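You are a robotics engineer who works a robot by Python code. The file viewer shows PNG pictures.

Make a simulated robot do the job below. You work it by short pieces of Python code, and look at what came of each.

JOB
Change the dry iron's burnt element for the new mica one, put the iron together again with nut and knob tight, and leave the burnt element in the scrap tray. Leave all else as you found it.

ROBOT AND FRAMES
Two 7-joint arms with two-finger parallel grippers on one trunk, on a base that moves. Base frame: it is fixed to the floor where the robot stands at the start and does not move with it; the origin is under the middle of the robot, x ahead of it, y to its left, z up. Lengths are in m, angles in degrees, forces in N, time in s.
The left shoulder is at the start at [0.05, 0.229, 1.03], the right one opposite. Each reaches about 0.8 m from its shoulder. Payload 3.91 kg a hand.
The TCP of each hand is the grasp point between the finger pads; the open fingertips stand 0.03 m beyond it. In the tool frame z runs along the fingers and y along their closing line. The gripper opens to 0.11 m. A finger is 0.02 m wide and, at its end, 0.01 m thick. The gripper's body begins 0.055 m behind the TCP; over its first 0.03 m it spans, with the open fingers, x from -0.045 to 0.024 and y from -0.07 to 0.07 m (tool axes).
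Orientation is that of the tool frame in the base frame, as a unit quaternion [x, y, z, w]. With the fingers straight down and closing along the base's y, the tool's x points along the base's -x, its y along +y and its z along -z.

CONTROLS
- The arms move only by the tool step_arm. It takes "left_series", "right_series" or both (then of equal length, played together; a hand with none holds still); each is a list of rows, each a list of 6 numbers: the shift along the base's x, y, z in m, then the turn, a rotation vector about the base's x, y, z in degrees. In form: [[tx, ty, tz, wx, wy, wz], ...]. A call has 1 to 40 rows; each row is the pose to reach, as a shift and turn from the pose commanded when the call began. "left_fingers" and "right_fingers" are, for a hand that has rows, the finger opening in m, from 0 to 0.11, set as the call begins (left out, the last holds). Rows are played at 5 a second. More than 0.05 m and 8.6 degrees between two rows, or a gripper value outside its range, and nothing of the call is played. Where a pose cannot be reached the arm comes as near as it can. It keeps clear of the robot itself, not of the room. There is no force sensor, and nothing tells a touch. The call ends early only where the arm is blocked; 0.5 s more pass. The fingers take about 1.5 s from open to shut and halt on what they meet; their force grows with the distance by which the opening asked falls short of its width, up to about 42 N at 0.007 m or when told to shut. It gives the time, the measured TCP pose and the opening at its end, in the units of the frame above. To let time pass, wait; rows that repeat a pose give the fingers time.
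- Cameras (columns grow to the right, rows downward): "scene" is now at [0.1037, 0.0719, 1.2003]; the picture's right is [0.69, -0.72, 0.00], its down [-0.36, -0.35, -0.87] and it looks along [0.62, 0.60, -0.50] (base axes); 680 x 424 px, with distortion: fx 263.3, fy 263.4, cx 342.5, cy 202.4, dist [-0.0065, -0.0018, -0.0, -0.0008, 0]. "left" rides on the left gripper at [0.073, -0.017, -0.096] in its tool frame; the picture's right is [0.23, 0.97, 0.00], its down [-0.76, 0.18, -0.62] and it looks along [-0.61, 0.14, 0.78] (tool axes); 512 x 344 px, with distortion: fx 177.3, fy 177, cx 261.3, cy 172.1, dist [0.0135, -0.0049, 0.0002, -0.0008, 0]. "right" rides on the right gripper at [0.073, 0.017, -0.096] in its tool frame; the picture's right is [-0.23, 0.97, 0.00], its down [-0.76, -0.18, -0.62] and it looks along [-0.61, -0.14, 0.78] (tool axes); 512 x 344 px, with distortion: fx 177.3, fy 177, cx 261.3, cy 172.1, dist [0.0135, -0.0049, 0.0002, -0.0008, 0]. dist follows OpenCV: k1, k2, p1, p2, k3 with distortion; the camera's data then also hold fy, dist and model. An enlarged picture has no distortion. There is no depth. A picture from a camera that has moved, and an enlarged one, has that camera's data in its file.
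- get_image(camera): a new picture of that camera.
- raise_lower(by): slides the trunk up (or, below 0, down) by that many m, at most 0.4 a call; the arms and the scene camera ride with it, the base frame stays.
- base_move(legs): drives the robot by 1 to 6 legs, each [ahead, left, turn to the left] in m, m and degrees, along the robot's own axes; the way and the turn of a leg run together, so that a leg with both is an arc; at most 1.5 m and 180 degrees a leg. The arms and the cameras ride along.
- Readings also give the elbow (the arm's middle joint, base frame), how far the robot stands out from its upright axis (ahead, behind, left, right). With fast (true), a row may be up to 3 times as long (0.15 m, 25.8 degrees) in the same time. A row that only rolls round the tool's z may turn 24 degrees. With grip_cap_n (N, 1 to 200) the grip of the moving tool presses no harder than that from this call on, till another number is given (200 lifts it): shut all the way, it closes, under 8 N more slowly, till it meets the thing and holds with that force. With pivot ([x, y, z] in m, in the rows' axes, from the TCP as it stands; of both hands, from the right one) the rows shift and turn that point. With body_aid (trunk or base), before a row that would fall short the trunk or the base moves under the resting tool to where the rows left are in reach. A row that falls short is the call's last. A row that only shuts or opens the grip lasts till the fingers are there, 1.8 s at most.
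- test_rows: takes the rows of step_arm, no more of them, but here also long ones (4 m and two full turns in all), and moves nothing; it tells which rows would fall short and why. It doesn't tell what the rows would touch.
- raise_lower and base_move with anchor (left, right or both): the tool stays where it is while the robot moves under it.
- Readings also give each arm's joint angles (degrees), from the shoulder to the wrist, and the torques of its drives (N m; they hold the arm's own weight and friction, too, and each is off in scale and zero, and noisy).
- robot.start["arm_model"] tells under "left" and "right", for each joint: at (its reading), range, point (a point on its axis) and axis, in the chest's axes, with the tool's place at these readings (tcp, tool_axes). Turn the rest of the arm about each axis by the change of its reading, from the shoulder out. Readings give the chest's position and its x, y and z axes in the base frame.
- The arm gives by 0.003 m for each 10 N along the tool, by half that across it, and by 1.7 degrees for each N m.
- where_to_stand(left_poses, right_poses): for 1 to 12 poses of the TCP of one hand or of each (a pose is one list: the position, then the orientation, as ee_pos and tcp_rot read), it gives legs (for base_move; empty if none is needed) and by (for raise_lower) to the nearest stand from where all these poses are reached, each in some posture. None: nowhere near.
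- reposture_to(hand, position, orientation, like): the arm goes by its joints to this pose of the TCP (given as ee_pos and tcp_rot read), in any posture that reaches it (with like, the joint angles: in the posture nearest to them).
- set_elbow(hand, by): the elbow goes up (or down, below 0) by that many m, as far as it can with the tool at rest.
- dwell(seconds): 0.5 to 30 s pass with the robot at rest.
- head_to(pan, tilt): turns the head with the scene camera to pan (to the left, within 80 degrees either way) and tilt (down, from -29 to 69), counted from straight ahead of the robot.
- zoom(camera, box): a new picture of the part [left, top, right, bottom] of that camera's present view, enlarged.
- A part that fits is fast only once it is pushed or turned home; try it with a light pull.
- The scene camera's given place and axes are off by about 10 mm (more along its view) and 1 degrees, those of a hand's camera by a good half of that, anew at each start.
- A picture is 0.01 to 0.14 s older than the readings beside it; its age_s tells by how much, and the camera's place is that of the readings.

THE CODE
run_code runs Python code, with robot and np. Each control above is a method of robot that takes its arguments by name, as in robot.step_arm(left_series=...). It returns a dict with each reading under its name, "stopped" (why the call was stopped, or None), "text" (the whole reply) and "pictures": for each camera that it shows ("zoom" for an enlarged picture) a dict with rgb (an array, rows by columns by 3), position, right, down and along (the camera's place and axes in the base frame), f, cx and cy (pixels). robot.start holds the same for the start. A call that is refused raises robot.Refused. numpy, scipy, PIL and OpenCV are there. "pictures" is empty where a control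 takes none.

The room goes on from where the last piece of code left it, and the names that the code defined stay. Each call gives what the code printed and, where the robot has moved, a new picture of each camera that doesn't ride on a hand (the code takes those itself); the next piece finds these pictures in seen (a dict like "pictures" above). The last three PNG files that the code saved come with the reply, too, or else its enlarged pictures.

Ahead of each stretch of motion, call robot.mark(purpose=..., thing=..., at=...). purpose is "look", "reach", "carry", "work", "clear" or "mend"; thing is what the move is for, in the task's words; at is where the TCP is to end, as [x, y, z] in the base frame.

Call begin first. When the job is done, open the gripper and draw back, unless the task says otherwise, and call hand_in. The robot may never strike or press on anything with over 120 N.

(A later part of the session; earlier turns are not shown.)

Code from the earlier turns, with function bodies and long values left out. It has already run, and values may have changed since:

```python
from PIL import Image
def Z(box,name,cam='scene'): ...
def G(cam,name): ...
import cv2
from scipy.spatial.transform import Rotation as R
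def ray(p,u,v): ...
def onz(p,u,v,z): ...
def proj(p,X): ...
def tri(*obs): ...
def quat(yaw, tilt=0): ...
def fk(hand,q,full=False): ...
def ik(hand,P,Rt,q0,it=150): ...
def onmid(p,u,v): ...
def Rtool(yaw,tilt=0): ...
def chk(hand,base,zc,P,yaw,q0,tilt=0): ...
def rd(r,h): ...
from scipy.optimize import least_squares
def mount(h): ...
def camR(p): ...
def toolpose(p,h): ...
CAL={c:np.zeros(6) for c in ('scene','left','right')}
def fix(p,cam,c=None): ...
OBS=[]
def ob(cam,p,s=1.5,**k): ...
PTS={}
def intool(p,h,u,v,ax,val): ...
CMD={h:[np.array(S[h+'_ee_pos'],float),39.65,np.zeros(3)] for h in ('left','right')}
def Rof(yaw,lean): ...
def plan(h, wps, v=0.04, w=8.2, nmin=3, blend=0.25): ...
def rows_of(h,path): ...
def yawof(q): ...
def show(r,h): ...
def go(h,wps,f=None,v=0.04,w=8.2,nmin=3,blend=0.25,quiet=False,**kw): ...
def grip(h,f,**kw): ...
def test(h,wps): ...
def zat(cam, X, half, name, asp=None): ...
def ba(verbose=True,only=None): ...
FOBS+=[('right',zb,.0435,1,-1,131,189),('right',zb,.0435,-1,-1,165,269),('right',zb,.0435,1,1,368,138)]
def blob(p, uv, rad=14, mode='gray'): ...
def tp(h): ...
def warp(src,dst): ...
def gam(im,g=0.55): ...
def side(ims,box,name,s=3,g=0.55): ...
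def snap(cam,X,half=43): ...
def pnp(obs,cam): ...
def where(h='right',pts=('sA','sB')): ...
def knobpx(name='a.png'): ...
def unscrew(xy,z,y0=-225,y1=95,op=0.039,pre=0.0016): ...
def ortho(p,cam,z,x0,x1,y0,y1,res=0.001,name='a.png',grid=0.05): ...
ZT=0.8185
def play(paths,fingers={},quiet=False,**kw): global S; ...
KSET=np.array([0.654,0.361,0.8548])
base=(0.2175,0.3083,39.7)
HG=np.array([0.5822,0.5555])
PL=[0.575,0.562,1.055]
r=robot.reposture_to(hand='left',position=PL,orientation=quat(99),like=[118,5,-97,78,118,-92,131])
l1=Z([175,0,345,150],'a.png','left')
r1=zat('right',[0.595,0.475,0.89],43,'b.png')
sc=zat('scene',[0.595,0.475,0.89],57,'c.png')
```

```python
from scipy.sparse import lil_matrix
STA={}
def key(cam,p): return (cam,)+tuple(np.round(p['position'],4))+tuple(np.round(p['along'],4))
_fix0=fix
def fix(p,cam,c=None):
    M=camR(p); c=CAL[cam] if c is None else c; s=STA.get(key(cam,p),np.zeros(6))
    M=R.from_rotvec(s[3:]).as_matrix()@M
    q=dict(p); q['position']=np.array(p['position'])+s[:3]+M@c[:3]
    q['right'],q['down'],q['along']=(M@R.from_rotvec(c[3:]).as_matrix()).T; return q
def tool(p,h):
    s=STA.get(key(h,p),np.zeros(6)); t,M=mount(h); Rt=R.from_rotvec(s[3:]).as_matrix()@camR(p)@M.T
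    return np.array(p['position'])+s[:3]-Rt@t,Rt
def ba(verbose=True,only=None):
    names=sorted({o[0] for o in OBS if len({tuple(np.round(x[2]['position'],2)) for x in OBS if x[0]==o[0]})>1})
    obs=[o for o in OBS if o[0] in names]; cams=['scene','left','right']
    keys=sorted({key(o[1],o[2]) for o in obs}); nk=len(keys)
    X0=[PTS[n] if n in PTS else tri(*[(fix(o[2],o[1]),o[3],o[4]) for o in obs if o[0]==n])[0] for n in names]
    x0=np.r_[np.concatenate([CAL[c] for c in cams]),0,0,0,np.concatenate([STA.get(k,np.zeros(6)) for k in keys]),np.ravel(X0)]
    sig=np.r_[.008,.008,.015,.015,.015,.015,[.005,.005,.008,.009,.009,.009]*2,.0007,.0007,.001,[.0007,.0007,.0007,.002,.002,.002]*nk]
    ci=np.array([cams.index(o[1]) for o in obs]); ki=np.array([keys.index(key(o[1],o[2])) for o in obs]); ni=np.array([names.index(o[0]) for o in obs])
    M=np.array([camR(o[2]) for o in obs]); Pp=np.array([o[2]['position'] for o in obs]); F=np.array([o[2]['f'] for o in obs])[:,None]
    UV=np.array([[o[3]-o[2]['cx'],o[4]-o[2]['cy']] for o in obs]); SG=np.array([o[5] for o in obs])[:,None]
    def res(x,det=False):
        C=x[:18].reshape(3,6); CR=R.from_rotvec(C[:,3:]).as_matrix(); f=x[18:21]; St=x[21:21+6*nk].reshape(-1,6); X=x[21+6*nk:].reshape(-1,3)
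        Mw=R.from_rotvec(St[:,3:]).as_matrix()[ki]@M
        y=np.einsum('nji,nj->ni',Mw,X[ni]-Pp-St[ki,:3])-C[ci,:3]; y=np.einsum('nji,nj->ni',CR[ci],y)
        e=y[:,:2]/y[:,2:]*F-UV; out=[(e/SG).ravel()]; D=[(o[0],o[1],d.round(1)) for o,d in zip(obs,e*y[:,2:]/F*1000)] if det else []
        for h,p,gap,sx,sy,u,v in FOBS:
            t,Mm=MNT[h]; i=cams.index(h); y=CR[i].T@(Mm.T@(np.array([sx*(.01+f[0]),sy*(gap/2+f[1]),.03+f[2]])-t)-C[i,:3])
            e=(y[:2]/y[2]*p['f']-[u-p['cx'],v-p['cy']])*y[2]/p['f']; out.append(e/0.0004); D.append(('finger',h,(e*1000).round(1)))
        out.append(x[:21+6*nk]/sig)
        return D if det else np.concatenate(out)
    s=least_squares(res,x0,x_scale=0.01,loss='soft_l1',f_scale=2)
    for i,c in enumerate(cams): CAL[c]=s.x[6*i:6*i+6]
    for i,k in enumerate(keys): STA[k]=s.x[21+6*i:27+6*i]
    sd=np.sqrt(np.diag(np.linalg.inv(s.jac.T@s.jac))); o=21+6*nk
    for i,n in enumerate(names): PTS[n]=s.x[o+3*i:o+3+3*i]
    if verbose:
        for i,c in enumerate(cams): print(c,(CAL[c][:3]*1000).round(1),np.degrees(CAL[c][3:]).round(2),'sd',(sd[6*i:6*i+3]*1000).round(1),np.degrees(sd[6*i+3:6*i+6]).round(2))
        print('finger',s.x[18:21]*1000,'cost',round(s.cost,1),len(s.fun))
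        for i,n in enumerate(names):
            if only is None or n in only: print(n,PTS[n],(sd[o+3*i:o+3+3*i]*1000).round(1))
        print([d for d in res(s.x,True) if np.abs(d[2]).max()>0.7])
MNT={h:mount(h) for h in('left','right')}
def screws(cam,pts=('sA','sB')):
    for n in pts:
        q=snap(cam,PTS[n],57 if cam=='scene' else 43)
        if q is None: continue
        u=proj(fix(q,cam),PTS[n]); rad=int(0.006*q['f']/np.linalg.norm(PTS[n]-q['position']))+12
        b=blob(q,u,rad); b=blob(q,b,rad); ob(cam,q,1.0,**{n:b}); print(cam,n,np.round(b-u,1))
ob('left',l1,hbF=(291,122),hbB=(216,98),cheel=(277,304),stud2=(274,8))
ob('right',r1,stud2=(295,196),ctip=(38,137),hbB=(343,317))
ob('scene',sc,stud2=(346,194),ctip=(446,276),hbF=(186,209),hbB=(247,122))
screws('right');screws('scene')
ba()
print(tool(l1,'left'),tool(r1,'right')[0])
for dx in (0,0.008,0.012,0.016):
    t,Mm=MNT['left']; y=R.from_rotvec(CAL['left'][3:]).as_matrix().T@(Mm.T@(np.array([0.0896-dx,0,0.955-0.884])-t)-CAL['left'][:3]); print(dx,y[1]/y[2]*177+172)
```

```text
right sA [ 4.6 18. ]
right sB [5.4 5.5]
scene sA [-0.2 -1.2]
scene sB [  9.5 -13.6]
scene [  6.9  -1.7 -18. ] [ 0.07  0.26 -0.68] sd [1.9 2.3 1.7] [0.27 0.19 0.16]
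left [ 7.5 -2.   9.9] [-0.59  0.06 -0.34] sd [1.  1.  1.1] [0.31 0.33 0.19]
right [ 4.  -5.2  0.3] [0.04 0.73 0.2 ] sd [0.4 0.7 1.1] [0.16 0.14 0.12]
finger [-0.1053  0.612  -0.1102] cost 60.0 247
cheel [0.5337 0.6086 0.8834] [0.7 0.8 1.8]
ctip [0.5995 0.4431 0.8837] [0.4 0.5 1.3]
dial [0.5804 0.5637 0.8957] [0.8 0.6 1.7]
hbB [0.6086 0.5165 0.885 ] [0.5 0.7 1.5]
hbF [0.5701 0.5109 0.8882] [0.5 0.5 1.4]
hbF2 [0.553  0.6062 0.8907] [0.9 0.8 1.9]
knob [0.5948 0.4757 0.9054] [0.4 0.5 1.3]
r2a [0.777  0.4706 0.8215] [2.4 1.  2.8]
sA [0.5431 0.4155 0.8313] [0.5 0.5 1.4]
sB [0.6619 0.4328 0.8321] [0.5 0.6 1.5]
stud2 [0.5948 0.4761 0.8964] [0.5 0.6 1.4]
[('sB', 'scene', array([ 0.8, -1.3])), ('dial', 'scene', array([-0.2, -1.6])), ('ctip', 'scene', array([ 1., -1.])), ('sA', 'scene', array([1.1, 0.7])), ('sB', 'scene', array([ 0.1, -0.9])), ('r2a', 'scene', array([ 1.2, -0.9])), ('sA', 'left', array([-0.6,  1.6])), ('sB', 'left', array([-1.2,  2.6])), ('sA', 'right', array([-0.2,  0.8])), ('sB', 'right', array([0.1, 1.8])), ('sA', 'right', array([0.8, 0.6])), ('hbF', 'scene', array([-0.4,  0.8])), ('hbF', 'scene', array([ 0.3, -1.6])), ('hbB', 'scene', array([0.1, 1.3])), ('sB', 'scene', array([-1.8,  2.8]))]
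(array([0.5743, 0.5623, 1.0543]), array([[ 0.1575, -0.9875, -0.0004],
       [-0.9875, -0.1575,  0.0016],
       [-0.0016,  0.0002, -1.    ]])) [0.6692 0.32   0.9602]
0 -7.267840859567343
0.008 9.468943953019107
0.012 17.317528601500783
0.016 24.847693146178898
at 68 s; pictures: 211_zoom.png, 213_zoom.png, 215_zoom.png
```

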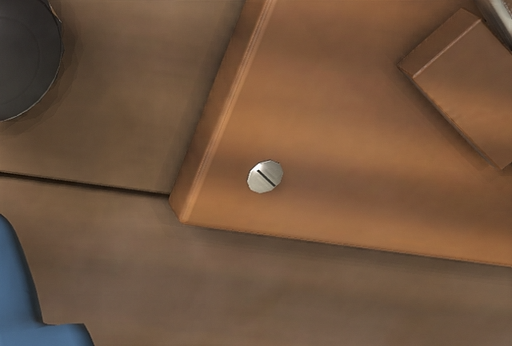

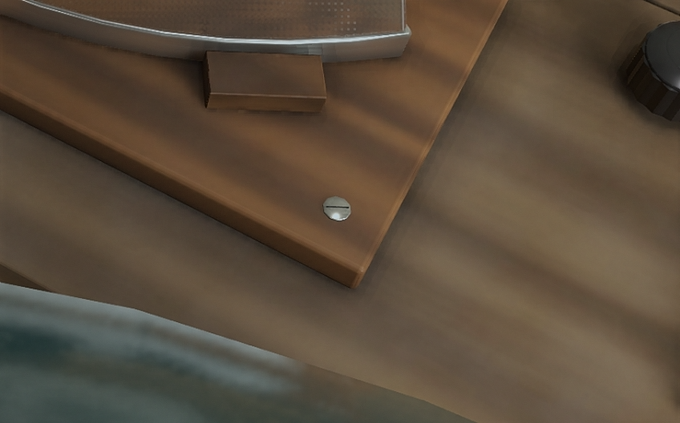

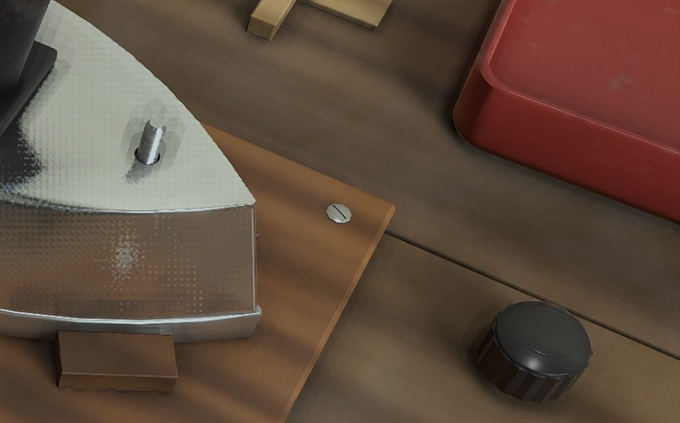

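```python
def blob(p,uv,rad=14):
    im=cv2.GaussianBlur(p['rgb'].astype(float),(0,0),0.8); u,v=int(uv[0]),int(uv[1]); y0,x0=max(v-rad,0),max(u-rad,0); c=im[y0:v+rad+1,x0:u+rad+1]
    sat=(c[...,0]-c[...,2])/(c.sum(-1)/3+10); bg=np.percentile(sat,70); lo=np.percentile(sat,2)
    m=(sat<lo+0.42*(bg-lo)).astype(np.uint8); m=cv2.morphologyEx(m,cv2.MORPH_CLOSE,np.ones((5,5),np.uint8))
    n,lab,st,ce=cv2.connectedComponentsWithStats(m)
    sc_=[np.linalg.norm(ce[i]+[x0,y0]-uv)+(1000 if st[i,4]<40 else 0) for i in range(1,n)]; i=1+int(np.argmin(sc_))
    hull=cv2.convexHull(np.argwhere(lab==i)[:,::-1].astype(np.int32)); mo=cv2.moments(hull)
    return np.array([mo['m10']/mo['m00']+x0,mo['m01']/mo['m00']+y0])
del OBS[-4:]
screws('right');screws('scene')
OBS[:]=[o for o in OBS if not(o[0]=='hbB')]; PTS.pop('hbB')
ba()
for k,v in STA.items(): print(k[0],np.array(k[1:4]),(v[:3]*1000).round(1),np.degrees(v[3:]).round(2))
def where(h='right',pts=('sA','sB'),v=True):
    o=[]
    for n in pts:
        q=snap(h,PTS[n],57 if h=='scene' else 43)
        if q is None: continue
        STA.pop(key(h,q),None)
        u=proj(fix(q,h),PTS[n]); rad=int(0.006*q['f']/np.linalg.norm(PTS[n]-q['position']))+14
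        b=blob(q,u,rad); b=blob(q,b,rad); o.append((q,PTS[n],b))
    return settle(h,o,v)
def settle(h,o,v=True):
    k=key(h,o[0][0])
    def f(x):
        STA[k]=x; return np.r_[np.concatenate([(proj(fix(p,h),X)-uv)/1.2 for p,X,uv in o]),x[:3]/0.0007,x[3:]/0.002]
    s=least_squares(f,np.zeros(6),x_scale=0.001); STA[k]=s.x
    if h=='scene':
        if v: print('scene corr',(s.x[:3]*1000).round(1),np.degrees(s.x[3:]).round(2),s.fun[:-6].round(1))
        return
    Pn,Rt=tool(o[0][0],h)
    if v: print('TCP by marks',Pn,'minus cmd',((Pn-CMD[h][0])*1000).round(1),'res',s.fun[:-6].round(1),'yaw',np.degrees(np.arctan2(-Rt[0,1],Rt[1,1])).round(2),Rt[:2,2].round(4))
    return Pn
Image.fromarray(l1['rgb']).save('a.png')
```

```text
right sA [-0.5  0.5]
right sB [-0.4 -0.7]
scene sA [-0.7  0.8]
scene sB [-4.1  4.9]
scene [  4.6   1.6 -18.6] [ 0.45  0.49 -0.65] sd [1.7 2.1 1.7] [0.25 0.17 0.15]
left [ 7.5 -1.8  9.7] [-0.53  0.04 -0.34] sd [1.  1.  1.1] [0.31 0.34 0.19]
right [ 4.2 -5.1  0.2] [0.05 0.67 0.18] sd [0.4 0.7 1.1] [0.16 0.14 0.12]
finger [-0.1063  0.6273 -0.197 ] cost 20.8 241
cheel [0.5337 0.6086 0.8838] [0.7 0.8 1.8]
ctip [0.5995 0.4429 0.884 ] [0.4 0.5 1.3]
dial [0.5803 0.5637 0.896 ] [0.8 0.6 1.6]
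hbF [0.5701 0.5108 0.8883] [0.5 0.5 1.4]
hbF2 [0.5529 0.6062 0.8913] [0.9 0.8 1.9]
knob [0.5948 0.4755 0.9054] [0.4 0.5 1.3]
r2a [0.7772 0.4703 0.8221] [2.2 0.9 2.6]
sA [0.5433 0.4153 0.8316] [0.5 0.5 1.4]
sB [0.6618 0.4327 0.8319] [0.5 0.6 1.5]
stud2 [0.595  0.4757 0.8969] [0.5 0.6 1.4]
[('ctip', 'scene', array([ 0.8, -0.4])), ('sA', 'scene', array([1.1, 0.4])), ('dial', 'scene', array([-0.8, -1. ])), ('sA', 'left', array([-0.8,  2.2])), ('sB', 'left', array([-1.1,  2.6])), ('sA', 'right', array([0.3, 1.1])), ('sB', 'right', array([0.3, 1.7])), ('sA', 'right', array([0.6, 0.8])), ('hbF', 'scene', array([ 0.1, -0.8]))]
left [0.2098 0.385  1.1533] [ 0.1 -0.   0.1] [-0.   -0.03 -0.01]
left [0.6024 0.4927 1.1502] [ 0.1  0.  -0.1] [ 0.   -0.01  0.  ]
right [0.3688 0.0464 1.1217] [0.1 0.  0.1] [ 0.01 -0.02 -0.02]
right [0.4714 0.5792 1.1636] [ 0.1 -0.3 -0.2] [ 0.    0.01 -0.05]
right [0.598  0.2989 1.0556] [-0.3 -0.5  0.3] [-0.02  0.04  0.01]
right [0.6028 0.5496 1.1006] [-0.2  0.2 -0. ] [0.01 0.01 0.01]
right [0.6447 0.4185 1.0453] [ 0.2  0.8 -0.2] [ 0.07 -0.01 -0.04]
scene [0.1037 0.0719 1.2003] [ 0. -0.  0.] [ 0.01 -0.01 -0.  ]
scene [ 0.1062 -0.      1.1554] [ 0.1 -0.1  0.1] [ 0.01 -0.02 -0.03]
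scene [0.2989 0.3753 1.1949] [-0.2  0.  -0.1] [-0.05 -0.02  0.06]
scene [0.2992 0.3761 1.1945] [-0.   0.1 -0. ] [0.01 0.02 0.01]
scene [0.2992 0.3762 1.2004] [ 0.1 -0.1  0. ] [ 0.01  0.01 -0.04]
at 68 s; pictures: a.png
```

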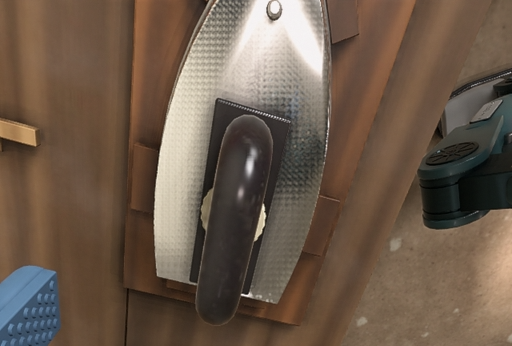

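```python
l2=Z([228,45,285,145],'a.png','left')
fl=fix(l2,'left')
for y in (0.545,0.555,0.565,0.58):
    x=0.5803+(0.5637-y)*np.tan(np.radians(9.4))
    print(y,[proj(fl,[x+dx,y+dx*0.165,0.943]).round(1) for dx in (-0.012,0,0.012)])
fl1=fix(l1,'left')
a=onz(fl1,291,122,.8885);b=onz(fl1,216,98,.8885);print(a,b,(a+b)/2)
a=onz(fl1,277,304,.884);b=onz(fl1,157,276,.884);print(a,b,(a+b)/2, np.degrees(np.arctan2(*(b-a)[1::-1])))
m=(a+b)/2; print(np.degrees(np.arctan2(PTS['ctip'][0]-m[0],m[1]-PTS['ctip'][1])))
```

```text
0.545 [array([281.3, 164.1]), array([242.2, 154.4]), array([202.3, 144.6])]
0.555 [array([273.8, 197.2]), array([235.9, 188.2]), array([197.2, 179. ])]
0.565 [array([266.7, 228.3]), array([229.9, 219.8]), array([192.5, 211.2])]
0.58 [array([256.9, 271.5]), array([221.7, 263.7]), array([185.9, 255.8])]
[0.5698 0.5107 0.8885] [0.6087 0.516  0.8885] [0.5892 0.5134 0.8885]
[0.5338 0.6086 0.884 ] [0.6143 0.6204 0.884 ] [0.5741 0.6145 0.884 ] 8.34250419633976
8.440506207192312
at 68 s; pictures: a.png
```

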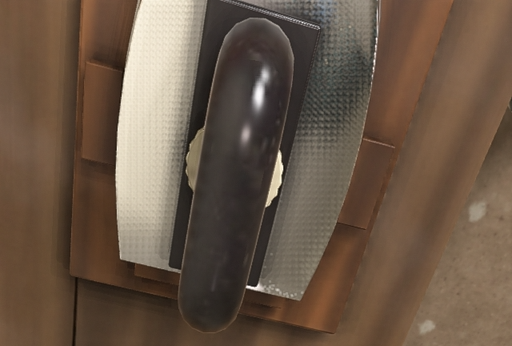

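```python
HG=np.array([0.5836,0.5520,0.951]); HY=98.4
robot.mark(purpose='reach',thing='cover (handle)',at=HG.tolist())
go('left',[((HG[0],HG[1],0.995),HY),(HG,HY)],f=0.05,v=0.025,blend=0.4)
lb=Z([225,0,311,58],'a.png','left')
grip('left',0.0)
lh0=Z([225,0,311,58],'b.png','left')
lfull0=G('left','c.png')
print(tool(lb,'left')[0],tool(lh0,'left'))
print(proj(fix(lh0,'left'),PTS['stud2']))
```

```text
left t 69.4 stop None pos [0.5825, 0.5524, 0.9505] err mm [-1.1  0.4 -0.5] yaw 98.4 cmd 98.4 z-axis [-0.     0.003 -1.   ] gap 0.0503
   q [108.2, 5.4, -100.6, 84.1, 109.0, -83.7, 134.7] tq [14.44, 1.81, 5.92, -1.39, -0.16, 0.09, 0.0] chest z 1.0741
left t 70.1 stop None pos [0.5826, 0.5523, 0.9504] err mm [-1.   0.3 -0.6] yaw 98.4 cmd 98.4 z-axis [-0.     0.003 -1.   ] gap 0.0217
   q [108.2, 5.4, -100.6, 84.1, 108.9, -83.6, 134.7] tq [14.58, 1.43, 5.85, -1.46, -0.07, -0.02, -0.06] chest z 1.0741
[0.5825 0.5526 0.9499] (array([0.5826, 0.5526, 0.9498]), array([[ 0.1496, -0.9887,  0.0013],
       [-0.9887, -0.1496,  0.0007],
       [-0.0005, -0.0014, -1.    ]]))
[315.0372  83.9196]
at 70 s; pictures: scene, a.png, b.png, c.png
```

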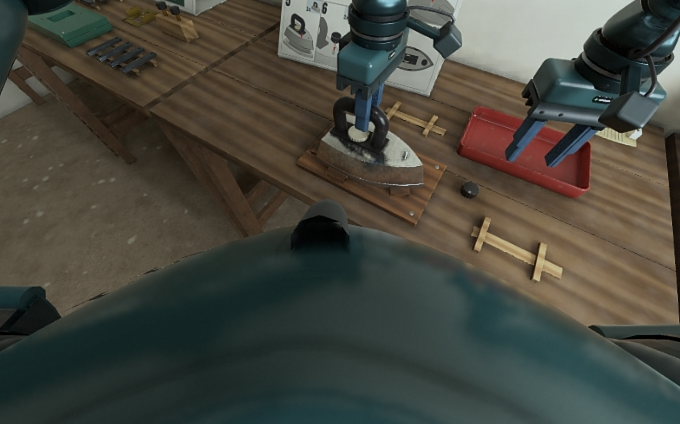

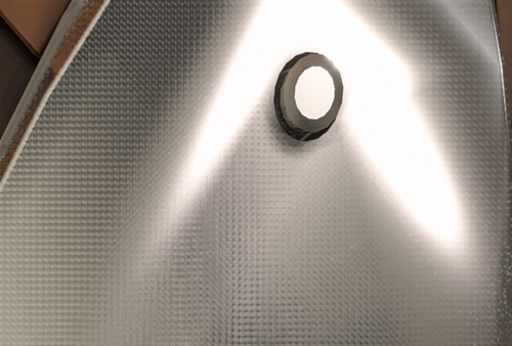

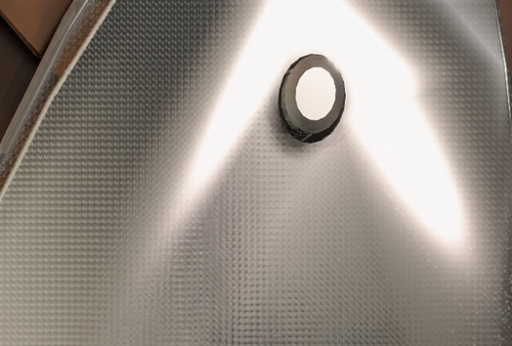

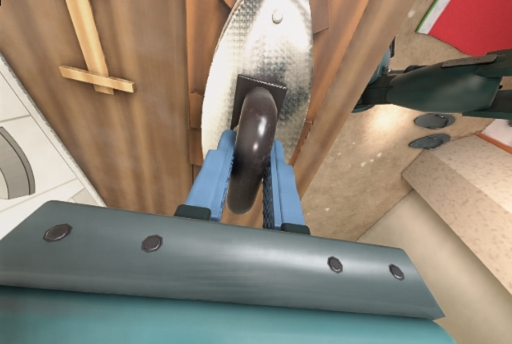

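```python
robot.mark(purpose='carry',thing='cover (off the iron)',at=[0.55,0.83,0.935])
cv_s0=Z([300,105,440,205],'c.png')
go('left',[(HG+[0,0,0.022],None)],v=0.01)
lh1=Z([225,0,311,58],'a.png','left')
cv_s1=Z([300,105,440,205],'b.png')
print(tool(lh1,'left'))
```

```text
left t 71.5 stop None pos [0.5838, 0.5532, 0.9722] err mm [ 0.2  1.2 -0.8] yaw 98.4 cmd 98.4 z-axis [-0.     0.003 -1.   ] gap 0.0217
   q [110.5, 5.2, -99.8, 82.9, 111.2, -85.3, 133.8] tq [15.76, 2.63, 6.76, -1.92, -0.15, 0.05, -0.02] chest z 1.0739
(array([0.584 , 0.5527, 0.9728]), array([[ 0.1492, -0.9888, -0.0003],
       [-0.9888, -0.1492,  0.0012],
       [-0.0012,  0.0001, -1.    ]]))
at 71 s; pictures: scene, c.png, a.png, b.png
```

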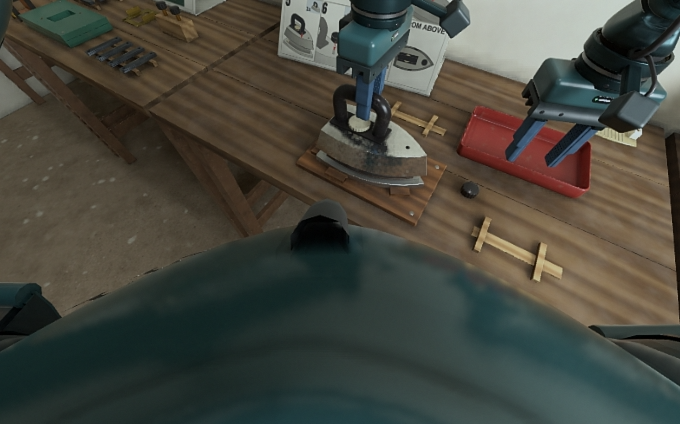

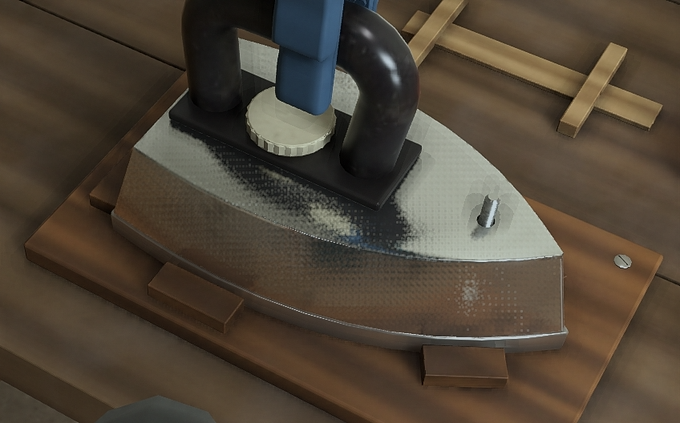

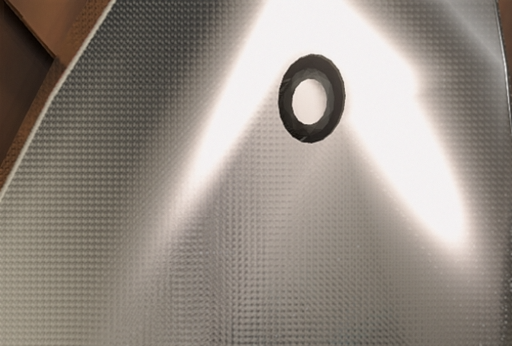

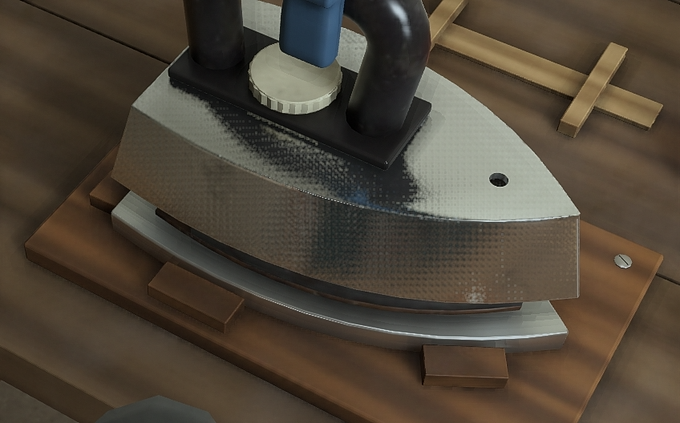

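```python
where('scene')
A=np.array([0.5741,0.6145]);B=PTS['ctip'][:2];n2=np.array([-(B-A)[1],(B-A)[0]]);n2/=np.linalg.norm(n2)
fs=fix(cv_s1,'scene')
a=onmid(fs,567,333);b=onmid(fs,579,298);c=onmid(fs,579,215);print('sole tip',a,'cover rim tip',b,'cover top tip',c)
hc=c[2]-b[2]; print('cover height',hc)
CREST=np.array([0.55,0.83,ZT+(0.951-0.884)+hc+0.0005]); print(CREST)
go('left',[((HG[0],HG[1],1.035),None),((0.555,0.81,1.035),None),((CREST[0],CREST[1],CREST[2]+0.015),None)],v=0.035,blend=0.3)
zat('scene',[0.56,0.78,0.85],75,'a.png')
sN=Z([300,115,440,205],'b.png')
```

```text
scene corr [ 0.  -0.1 -0. ] [-0.01 -0.    0.  ] [ 0.2 -0.  -0.2  0.1]
sole tip [0.6015 0.4294 0.8425] cover rim tip [0.6013 0.4308 0.8651] cover top tip [0.5995 0.4431 0.9063]
cover height 0.0412980289508047
[0.55   0.83   0.9273]
left t 74.7 stop None pos [0.5486, 0.8312, 0.9408] err mm [-1.4  1.2 -1.5] yaw 98.4 cmd 98.4 z-axis [-0.     0.003 -1.   ] gap 0.0217
   q [103.1, 25.5, -104.0, 62.1, 104.1, -88.4, 93.7] tq [19.03, -0.04, 6.49, -1.33, -0.12, -0.01, -0.03] chest z 1.0737
at 75 s; pictures: scene, a.png, b.png
```

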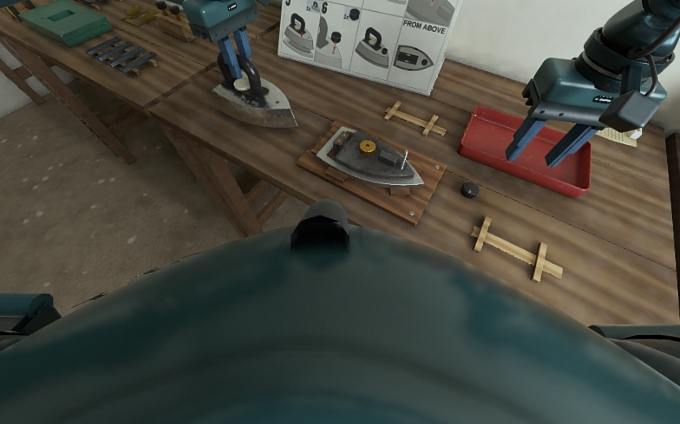

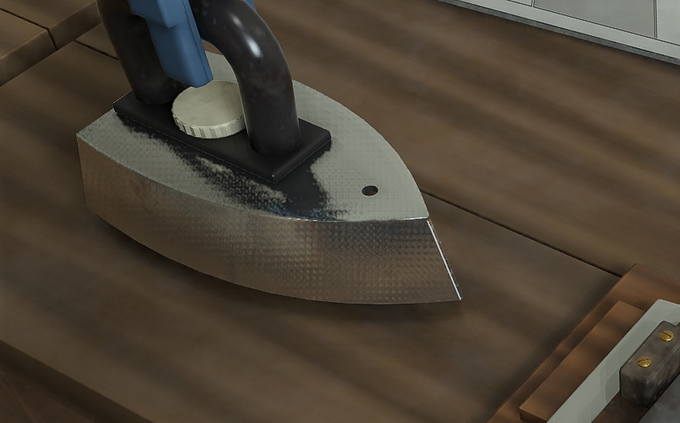

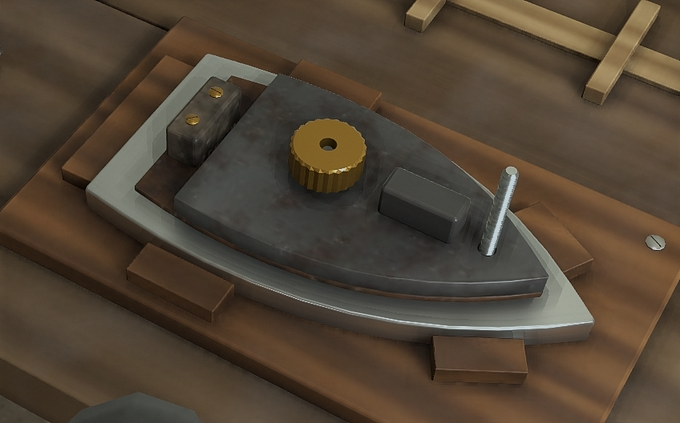

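```python
where('scene'); where('right')
sN1=zat('scene',[0.588,0.515,0.865],57,'a.png')
rN1=zat('right',[0.588,0.515,0.865],50,'b.png')
sN2=zat('scene',[0.578,0.58,0.855],57,'c.png')
```

```text
scene corr [ 0.1 -0.1 -0. ] [-0.01  0.   -0.  ] [ 0.2 -0.2 -0.2  0.2]
TCP by marks [0.6693 0.3203 0.9597] minus cmd [-0.7  0.3 -0.3] res [-0.  -0.2 -0.1  0.1] yaw 29.58 [-0.0021  0.0044]
at 75 s; pictures: a.png, b.png, c.png
```

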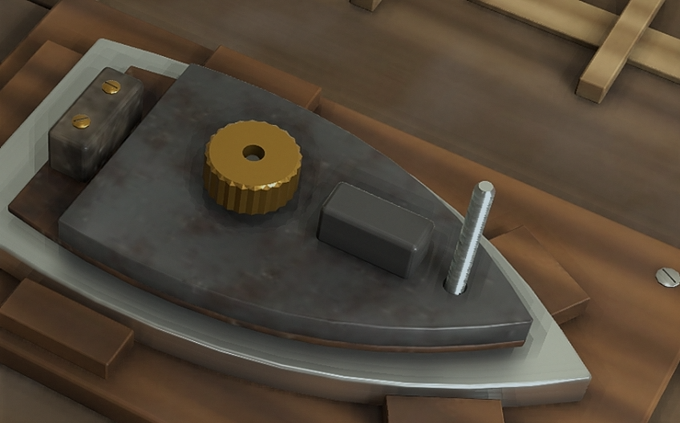

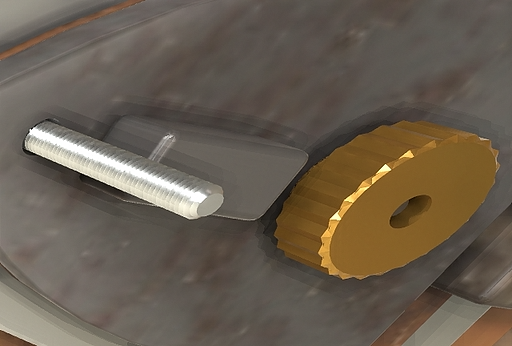

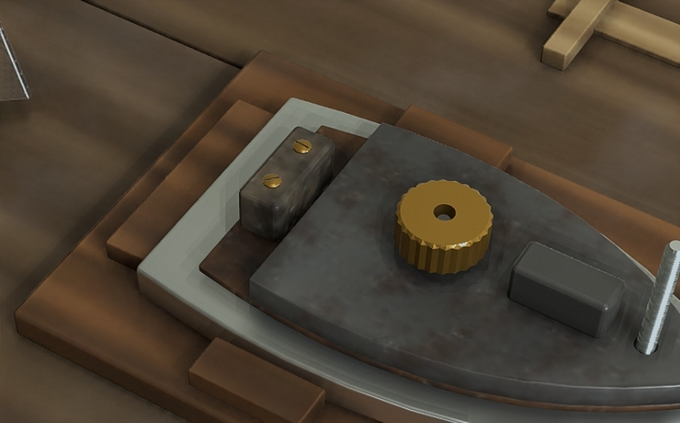

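```python
fS=fix(sN1,'scene'); fR=fix(rN1,'right'); fS2=fix(sN2,'scene')
print('stud2',tri((fS,486,186.5),(fR,210,204.5)),PTS['stud2'])
nut,e=tri((fS,254,152.5),(fR,411,210.5)); print('nut',nut,e)
print('plate hole',tri((fS,456,287),(fR,42,139)))
print('nut d',np.linalg.norm(onz(fS,204,150,nut[2]-.001)-onz(fS,302,158,nut[2]-.001)))
for n,uv in dict(ptip_top=(532,322),ptip_bot=(524,341),eltip=(523,346),soletip=(590,380),lugfront_top=(421,236),lugback_top=(332,196)).items(): print(n,onmid(fS,*uv))
print('lug corner',tri((fS,320,208),(fR,308,153)), tri((fS,343,182),(fR,262,219)))
for z in (0.868,0.871): print([onz(fS,*uv,z) for uv in [(320,208),(343,182),(435,223),(414,251)]])
print('block',[onz(fS2,*uv,0.866) for uv in [(272,180),(302,146)]],onmid(fS2,287,163))
print('nut front bottom', [proj(fS,[nut[0]-0.0138,nut[1]-0.004,z]).round(0) for z in (nut[2],nut[2]-.012,nut[2]-.015)])
```

```text
stud2 (array([0.5951, 0.4755, 0.8974]), [0.0, 0.0]) [0.595  0.4757 0.8969]
nut [0.5847 0.5446 0.8724] [0.0002, 0.0002]
plate hole (array([0.5952, 0.4753, 0.8554]), [0.0005, 0.0005])
nut d 0.029559343967076573
ptip_top [0.5984 0.4507 0.8551]
ptip_bot [0.5984 0.4509 0.8459]
eltip [0.5984 0.4506 0.8436]
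soletip [0.6016 0.429  0.8423]
lugfront_top [0.5927 0.4891 0.8693]
lugback_top [0.5884 0.518  0.8695]
lug corner (array([0.5823, 0.5178, 0.8687]), [0.0004, 0.0004]) (array([0.5945, 0.5185, 0.8705]), [0.0002, 0.0002])
[array([0.5834, 0.5185, 0.868 ]), array([0.5964, 0.5194, 0.868 ]), array([0.6008, 0.4892, 0.868 ]), array([0.5876, 0.4879, 0.868 ])]
[array([0.5809, 0.5172, 0.871 ]), array([0.5938, 0.5181, 0.871 ]), array([0.5981, 0.4882, 0.871 ]), array([0.5851, 0.4868, 0.871 ])]
block [array([0.5662, 0.5971, 0.866 ]), array([0.5838, 0.5996, 0.866 ])] [0.5763 0.5995 0.8643]
nut front bottom [array([237., 185.]), array([233., 213.]), array([233., 220.])]
at 75 s; pictures: none, as the robot has not moved
```

```python
NT=np.array([0.5847,0.5446])
robot.mark(purpose='reach',thing='nut (cover is rested on the bench)',at=[NT[0],NT[1],0.895])
pR=plan('right',[((NT[0],NT[1],0.955),-172)],v=0.03)
pL=plan('left',[((CREST[0],CREST[1],0.9283),None)],v=0.005)
play({'right':pR,'left':pL},{'right':0.04})
where('right')
n1=zat('right',[0.587,0.528,0.87],50,'a.png')
G('right','b.png')
Z([225,0,311,58],'c.png','left');
```

```text
right t 80.6 stop None pos [0.5832, 0.545, 0.9544] err mm [-1.5  0.4 -0.6] yaw -172.3 cmd -172.0 z-axis [ 0.  0. -1.] gap 0.0399
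   q [92.5, 23.5, -81.3, 99.0, -86.2, 99.2, 108.2] tq [13.19, 1.47, 7.89, -0.43, -0.06, -0.12, -0.18] chest z 1.0797
left t 80.6 stop None pos [0.5491, 0.8301, 0.9274] err mm [-0.9  0.1 -0.9] yaw 98.4 cmd 98.4 z-axis [ 0.001  0.002 -1.   ] gap 0.0217
   q [101.0, 25.8, -103.7, 62.7, 102.7, -86.8, 94.1] tq [18.72, -0.41, 6.39, -1.17, -0.08, 0.04, -0.06] chest z 1.0797
TCP by marks [0.583  0.5445 0.9546] minus cmd [-1.7 -0.1 -0.4] res [-0.7  0.3  0.3 -0.2] yaw -172.54 [ 0.0024 -0.0005]
at 81 s; pictures: scene, a.png, b.png, c.png
```

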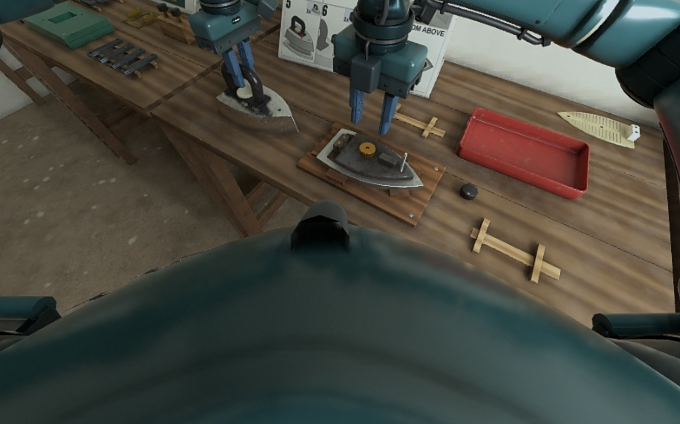

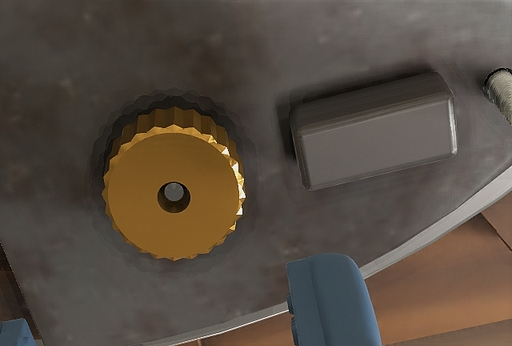

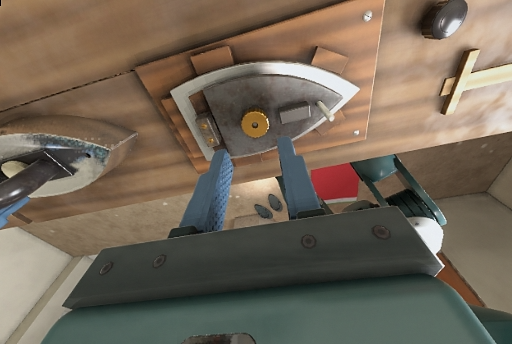

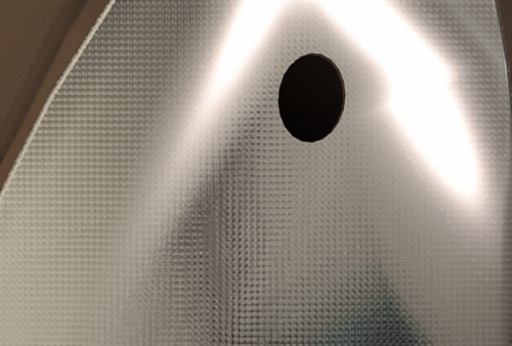

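```python
fn=fix(n1,'right')
ob('scene',sN1,nut=(254,152.5),stud2=(486,186.5)); ob('right',rN1,nut=(411,210.5),stud2=(210,204.5)); ob('right',n1,nut=(174,197))
nut,e=tri((fS,254,152.5),(fR,411,210.5),(fn,174,197)); print(nut,e)
ax=np.array([np.sin(np.radians(8.4)),-np.cos(np.radians(8.4)),0]); lat=np.array([np.cos(np.radians(8.4)),np.sin(np.radians(8.4)),0])
def loc(X): d=np.array(X)-np.r_[nut[:2],0]; return np.array([d@ax,d@lat,d[2]]).round(4)
for z in (0.868,0.8695):
    print(z,[loc(onz(fn,*uv,z)) for uv in [(296,129),(305,190),(457,154),(452,93)]])
print('base',loc(onz(fn,289,108,.8555)),loc(onz(fn,436,68,.8555)))
print('nut',loc(onz(fn,102,200,.8715)),loc(onz(fn,245,197,.8715)))
print('stud1 top',loc(tri((fn,173,191),(fS,252,159))[0]))
n2_=zat('right',[0.576,0.595,0.86],45,'a.png')
n3_=zat('right',[0.597,0.465,0.865],45,'b.png')
side([n1['rgb']],(230,50,480,220),'c.png',s=4,g=0.7)
```

```text
[0.5848 0.5445 0.8724] [0.0002, 0.0002, 0.0001]
0.868 [array([0.0267, 0.0061, 0.868 ]), array([ 0.0263, -0.0069,  0.868 ]), array([ 0.0575, -0.0068,  0.868 ]), array([0.0574, 0.0057, 0.868 ])]
0.8695 [array([0.0267, 0.0067, 0.8695]), array([ 0.0263, -0.0062,  0.8695]), array([ 0.0572, -0.0061,  0.8695]), array([0.0572, 0.0063, 0.8695])]
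base [0.0264 0.0062 0.8555] [0.0571 0.0069 0.8555]
nut [-0.0145  0.0026  0.8715] [ 0.014  -0.0038  0.8715]
stud1 top [-0.0003  0.0001  0.8696]
at 81 s; pictures: a.png, b.png, c.png
```

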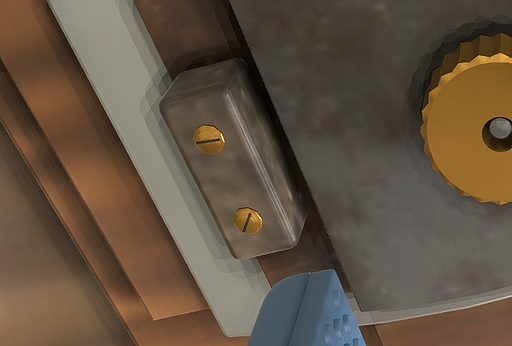

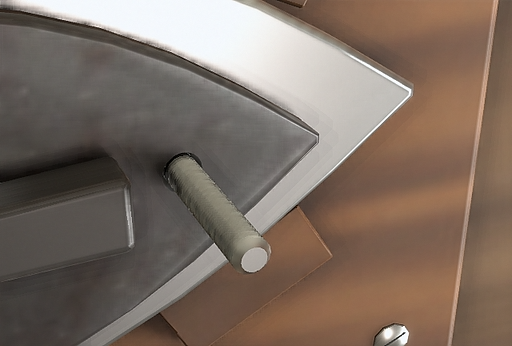

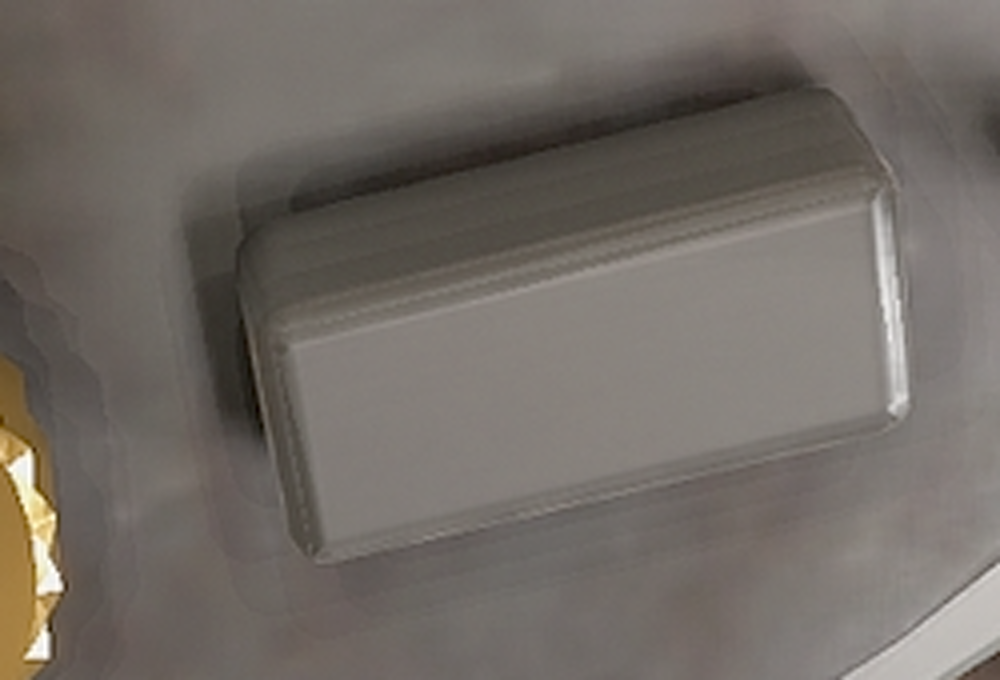

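```python
NT=nut[:2].copy()
blk_a=tri((fix(n2_,'right'),209,139),(fS2,302,146));blk_b=tri((fix(n2_,'right'),248,220),(fS2,272,180)); print(blk_a,blk_b,loc(blk_a[0]),loc(blk_b[0]))
off=np.array([0.0012,0.0002,0.0004])
go('right',[(np.r_[NT,0.915]+off,-222),(np.r_[NT,0.8995]+off,-225)],v=0.02)
Pn=where('right')
m0=zat('right',[NT[0],NT[1],0.868],50,'a.png')
print(proj(fix(m0,'right'),nut))
zat('scene',[NT[0],NT[1]-0.01,0.87],57,'b.png');
```

```text
(array([0.5855, 0.6007, 0.8639]), [0.0002, 0.0002]) (array([0.5678, 0.5981, 0.8639]), [0.0003, 0.0003]) [-0.0555  0.0089  0.8639] [-0.0555 -0.0089  0.8639]
right t 82.7 stop None pos [0.5852, 0.5441, 0.8992] err mm [-0.8 -0.6 -0.7] yaw 135.1 cmd 135.0 z-axis [-0.001 -0.002 -1.   ] gap 0.0399
   q [87.6, 24.3, -85.3, 100.0, -91.4, 94.1, 160.3] tq [12.47, 1.73, 7.9, 0.55, -0.06, -0.14, -0.16] chest z 1.0797
TCP by marks [0.5849 0.5443 0.8989] minus cmd [-1.1 -0.4 -1. ] res [0.3 0.3] yaw 134.94 [-0.003  -0.0063]
[255.2875 188.1796]
at 83 s; pictures: scene, a.png, b.png
```

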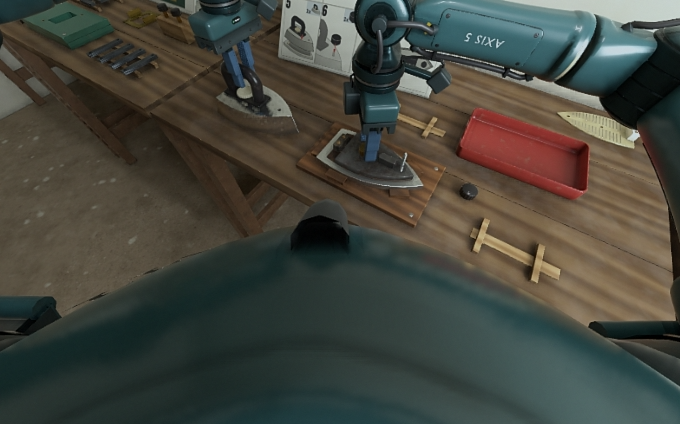

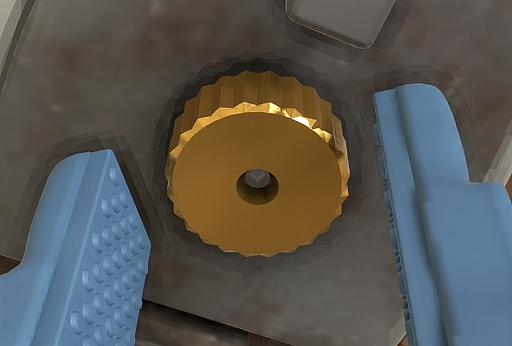

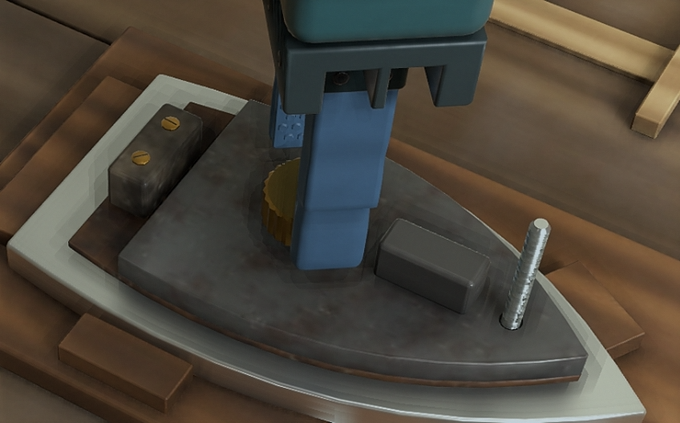

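```python
grip('right',0.0)
where('right',('sB',))
m1=zat('right',[NT[0],NT[1],0.868],50,'a.png')
print(proj(fix(m1,'right'),nut))
zat('scene',[NT[0],NT[1]-0.01,0.87],57,'b.png');
```

```text
right t 83.5 stop None pos [0.586, 0.5446, 0.8995] err mm [ 0.  -0.1 -0.4] yaw 135.1 cmd 135.0 z-axis [-0.002 -0.004 -1.   ] gap 0.0268
   q [87.6, 24.3, -85.3, 100.0, -91.2, 94.2, 160.3] tq [13.12, 0.74, 8.54, 0.27, -0.17, -0.2, -0.18] chest z 1.0797
Traceback (most recent call last):
  File "code55", line 2, in <module>
    where('right',('sB',))
    ~~~~~^^^^^^^^^^^^^^^^^
  File "code45", line 22, in where
    return settle(h,o,v)
  File "code45", line 24, in settle
    k=key(h,o[0][0])
            ~^^^
IndexError: list index out of range
at 84 s; pictures: scene
```

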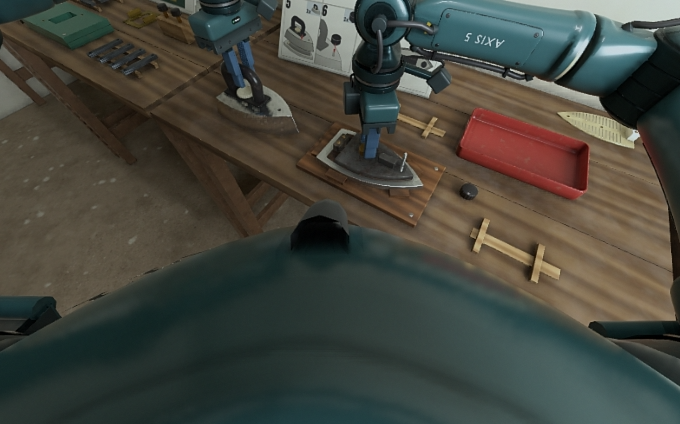

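```python
m1=zat('right',[NT[0],NT[1],0.868],50,'c.png')
NC=CMD['right'][0].copy()
robot.mark(purpose='work',thing='nut (unscrew)',at=NC.tolist())
go('right',[(NC,-180)],w=8)
m2=zat('right',[NT[0]+0.001,NT[1]-0.012,0.868],50,'a.png')
zat('scene',[NT[0],NT[1]-0.01,0.87],57,'b.png');
```

```text
right t 85.4 stop None pos [0.5861, 0.5459, 0.8999] err mm [0.1 1.2 0. ] yaw 179.4 cmd -180.0 z-axis [ 0.002 -0.002 -1.   ] gap 0.0268
   q [87.7, 24.1, -85.4, 100.0, -91.5, 94.2, 115.9] tq [12.97, 0.44, 8.43, 0.93, 0.44, -0.61, -0.24] chest z 1.0797
at 85 s; pictures: scene, c.png, a.png, b.png
```

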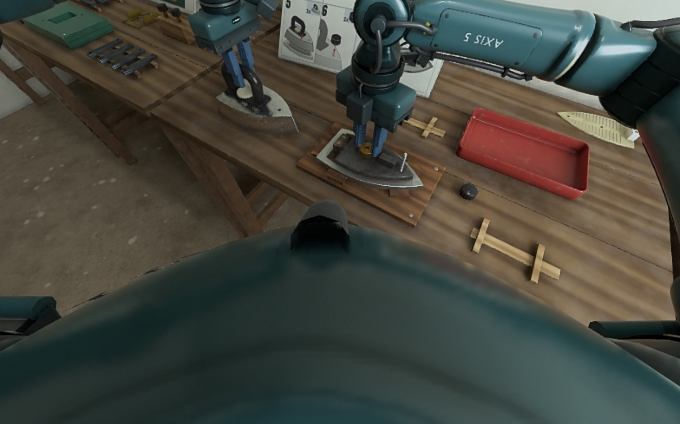

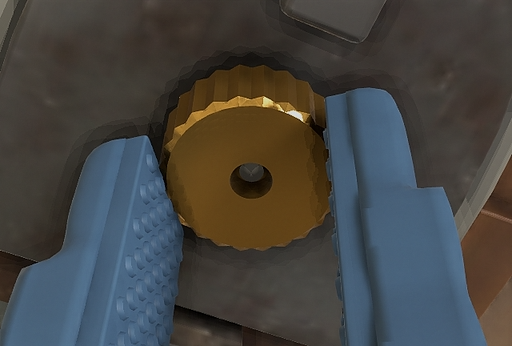

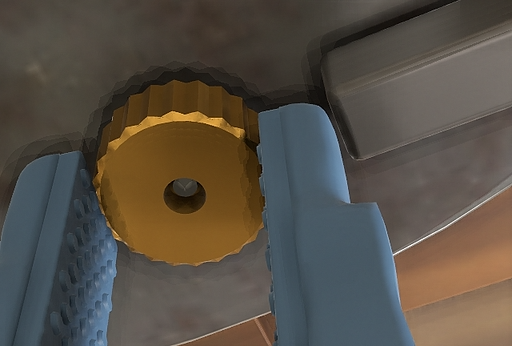

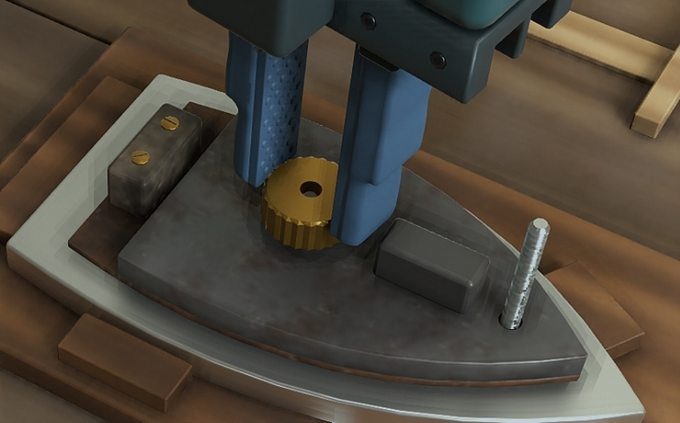

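```python
NC=np.array([NT[0]+0.0006,NT[1]+0.0004,0.8999])
go('right',[(NC+[0,0,0.0009],100)],w=20,fast=True)
G('right','a.png')
e1=zat('right',[NT[0],NT[1],0.868],50,'b.png')
zat('scene',[NT[0],NT[1]-0.01,0.87],57,'c.png'); print(tp('right')[0])
```

```text
right t 88.9 stop None pos [0.5856, 0.5439, 0.9006] err mm [ 0.2 -1.  -0.2] yaw 100.1 cmd 100.0 z-axis [-0.002 -0.006 -1.   ] gap 0.0268
   q [89.1, 24.1, -86.8, 99.9, -90.1, 93.3, -164.6] tq [13.31, -0.16, 8.26, -0.07, -0.02, -0.7, -0.24] chest z 1.0793
[0.5856 0.5436 0.9   ]
at 89 s; pictures: scene, a.png, b.png, c.png
```

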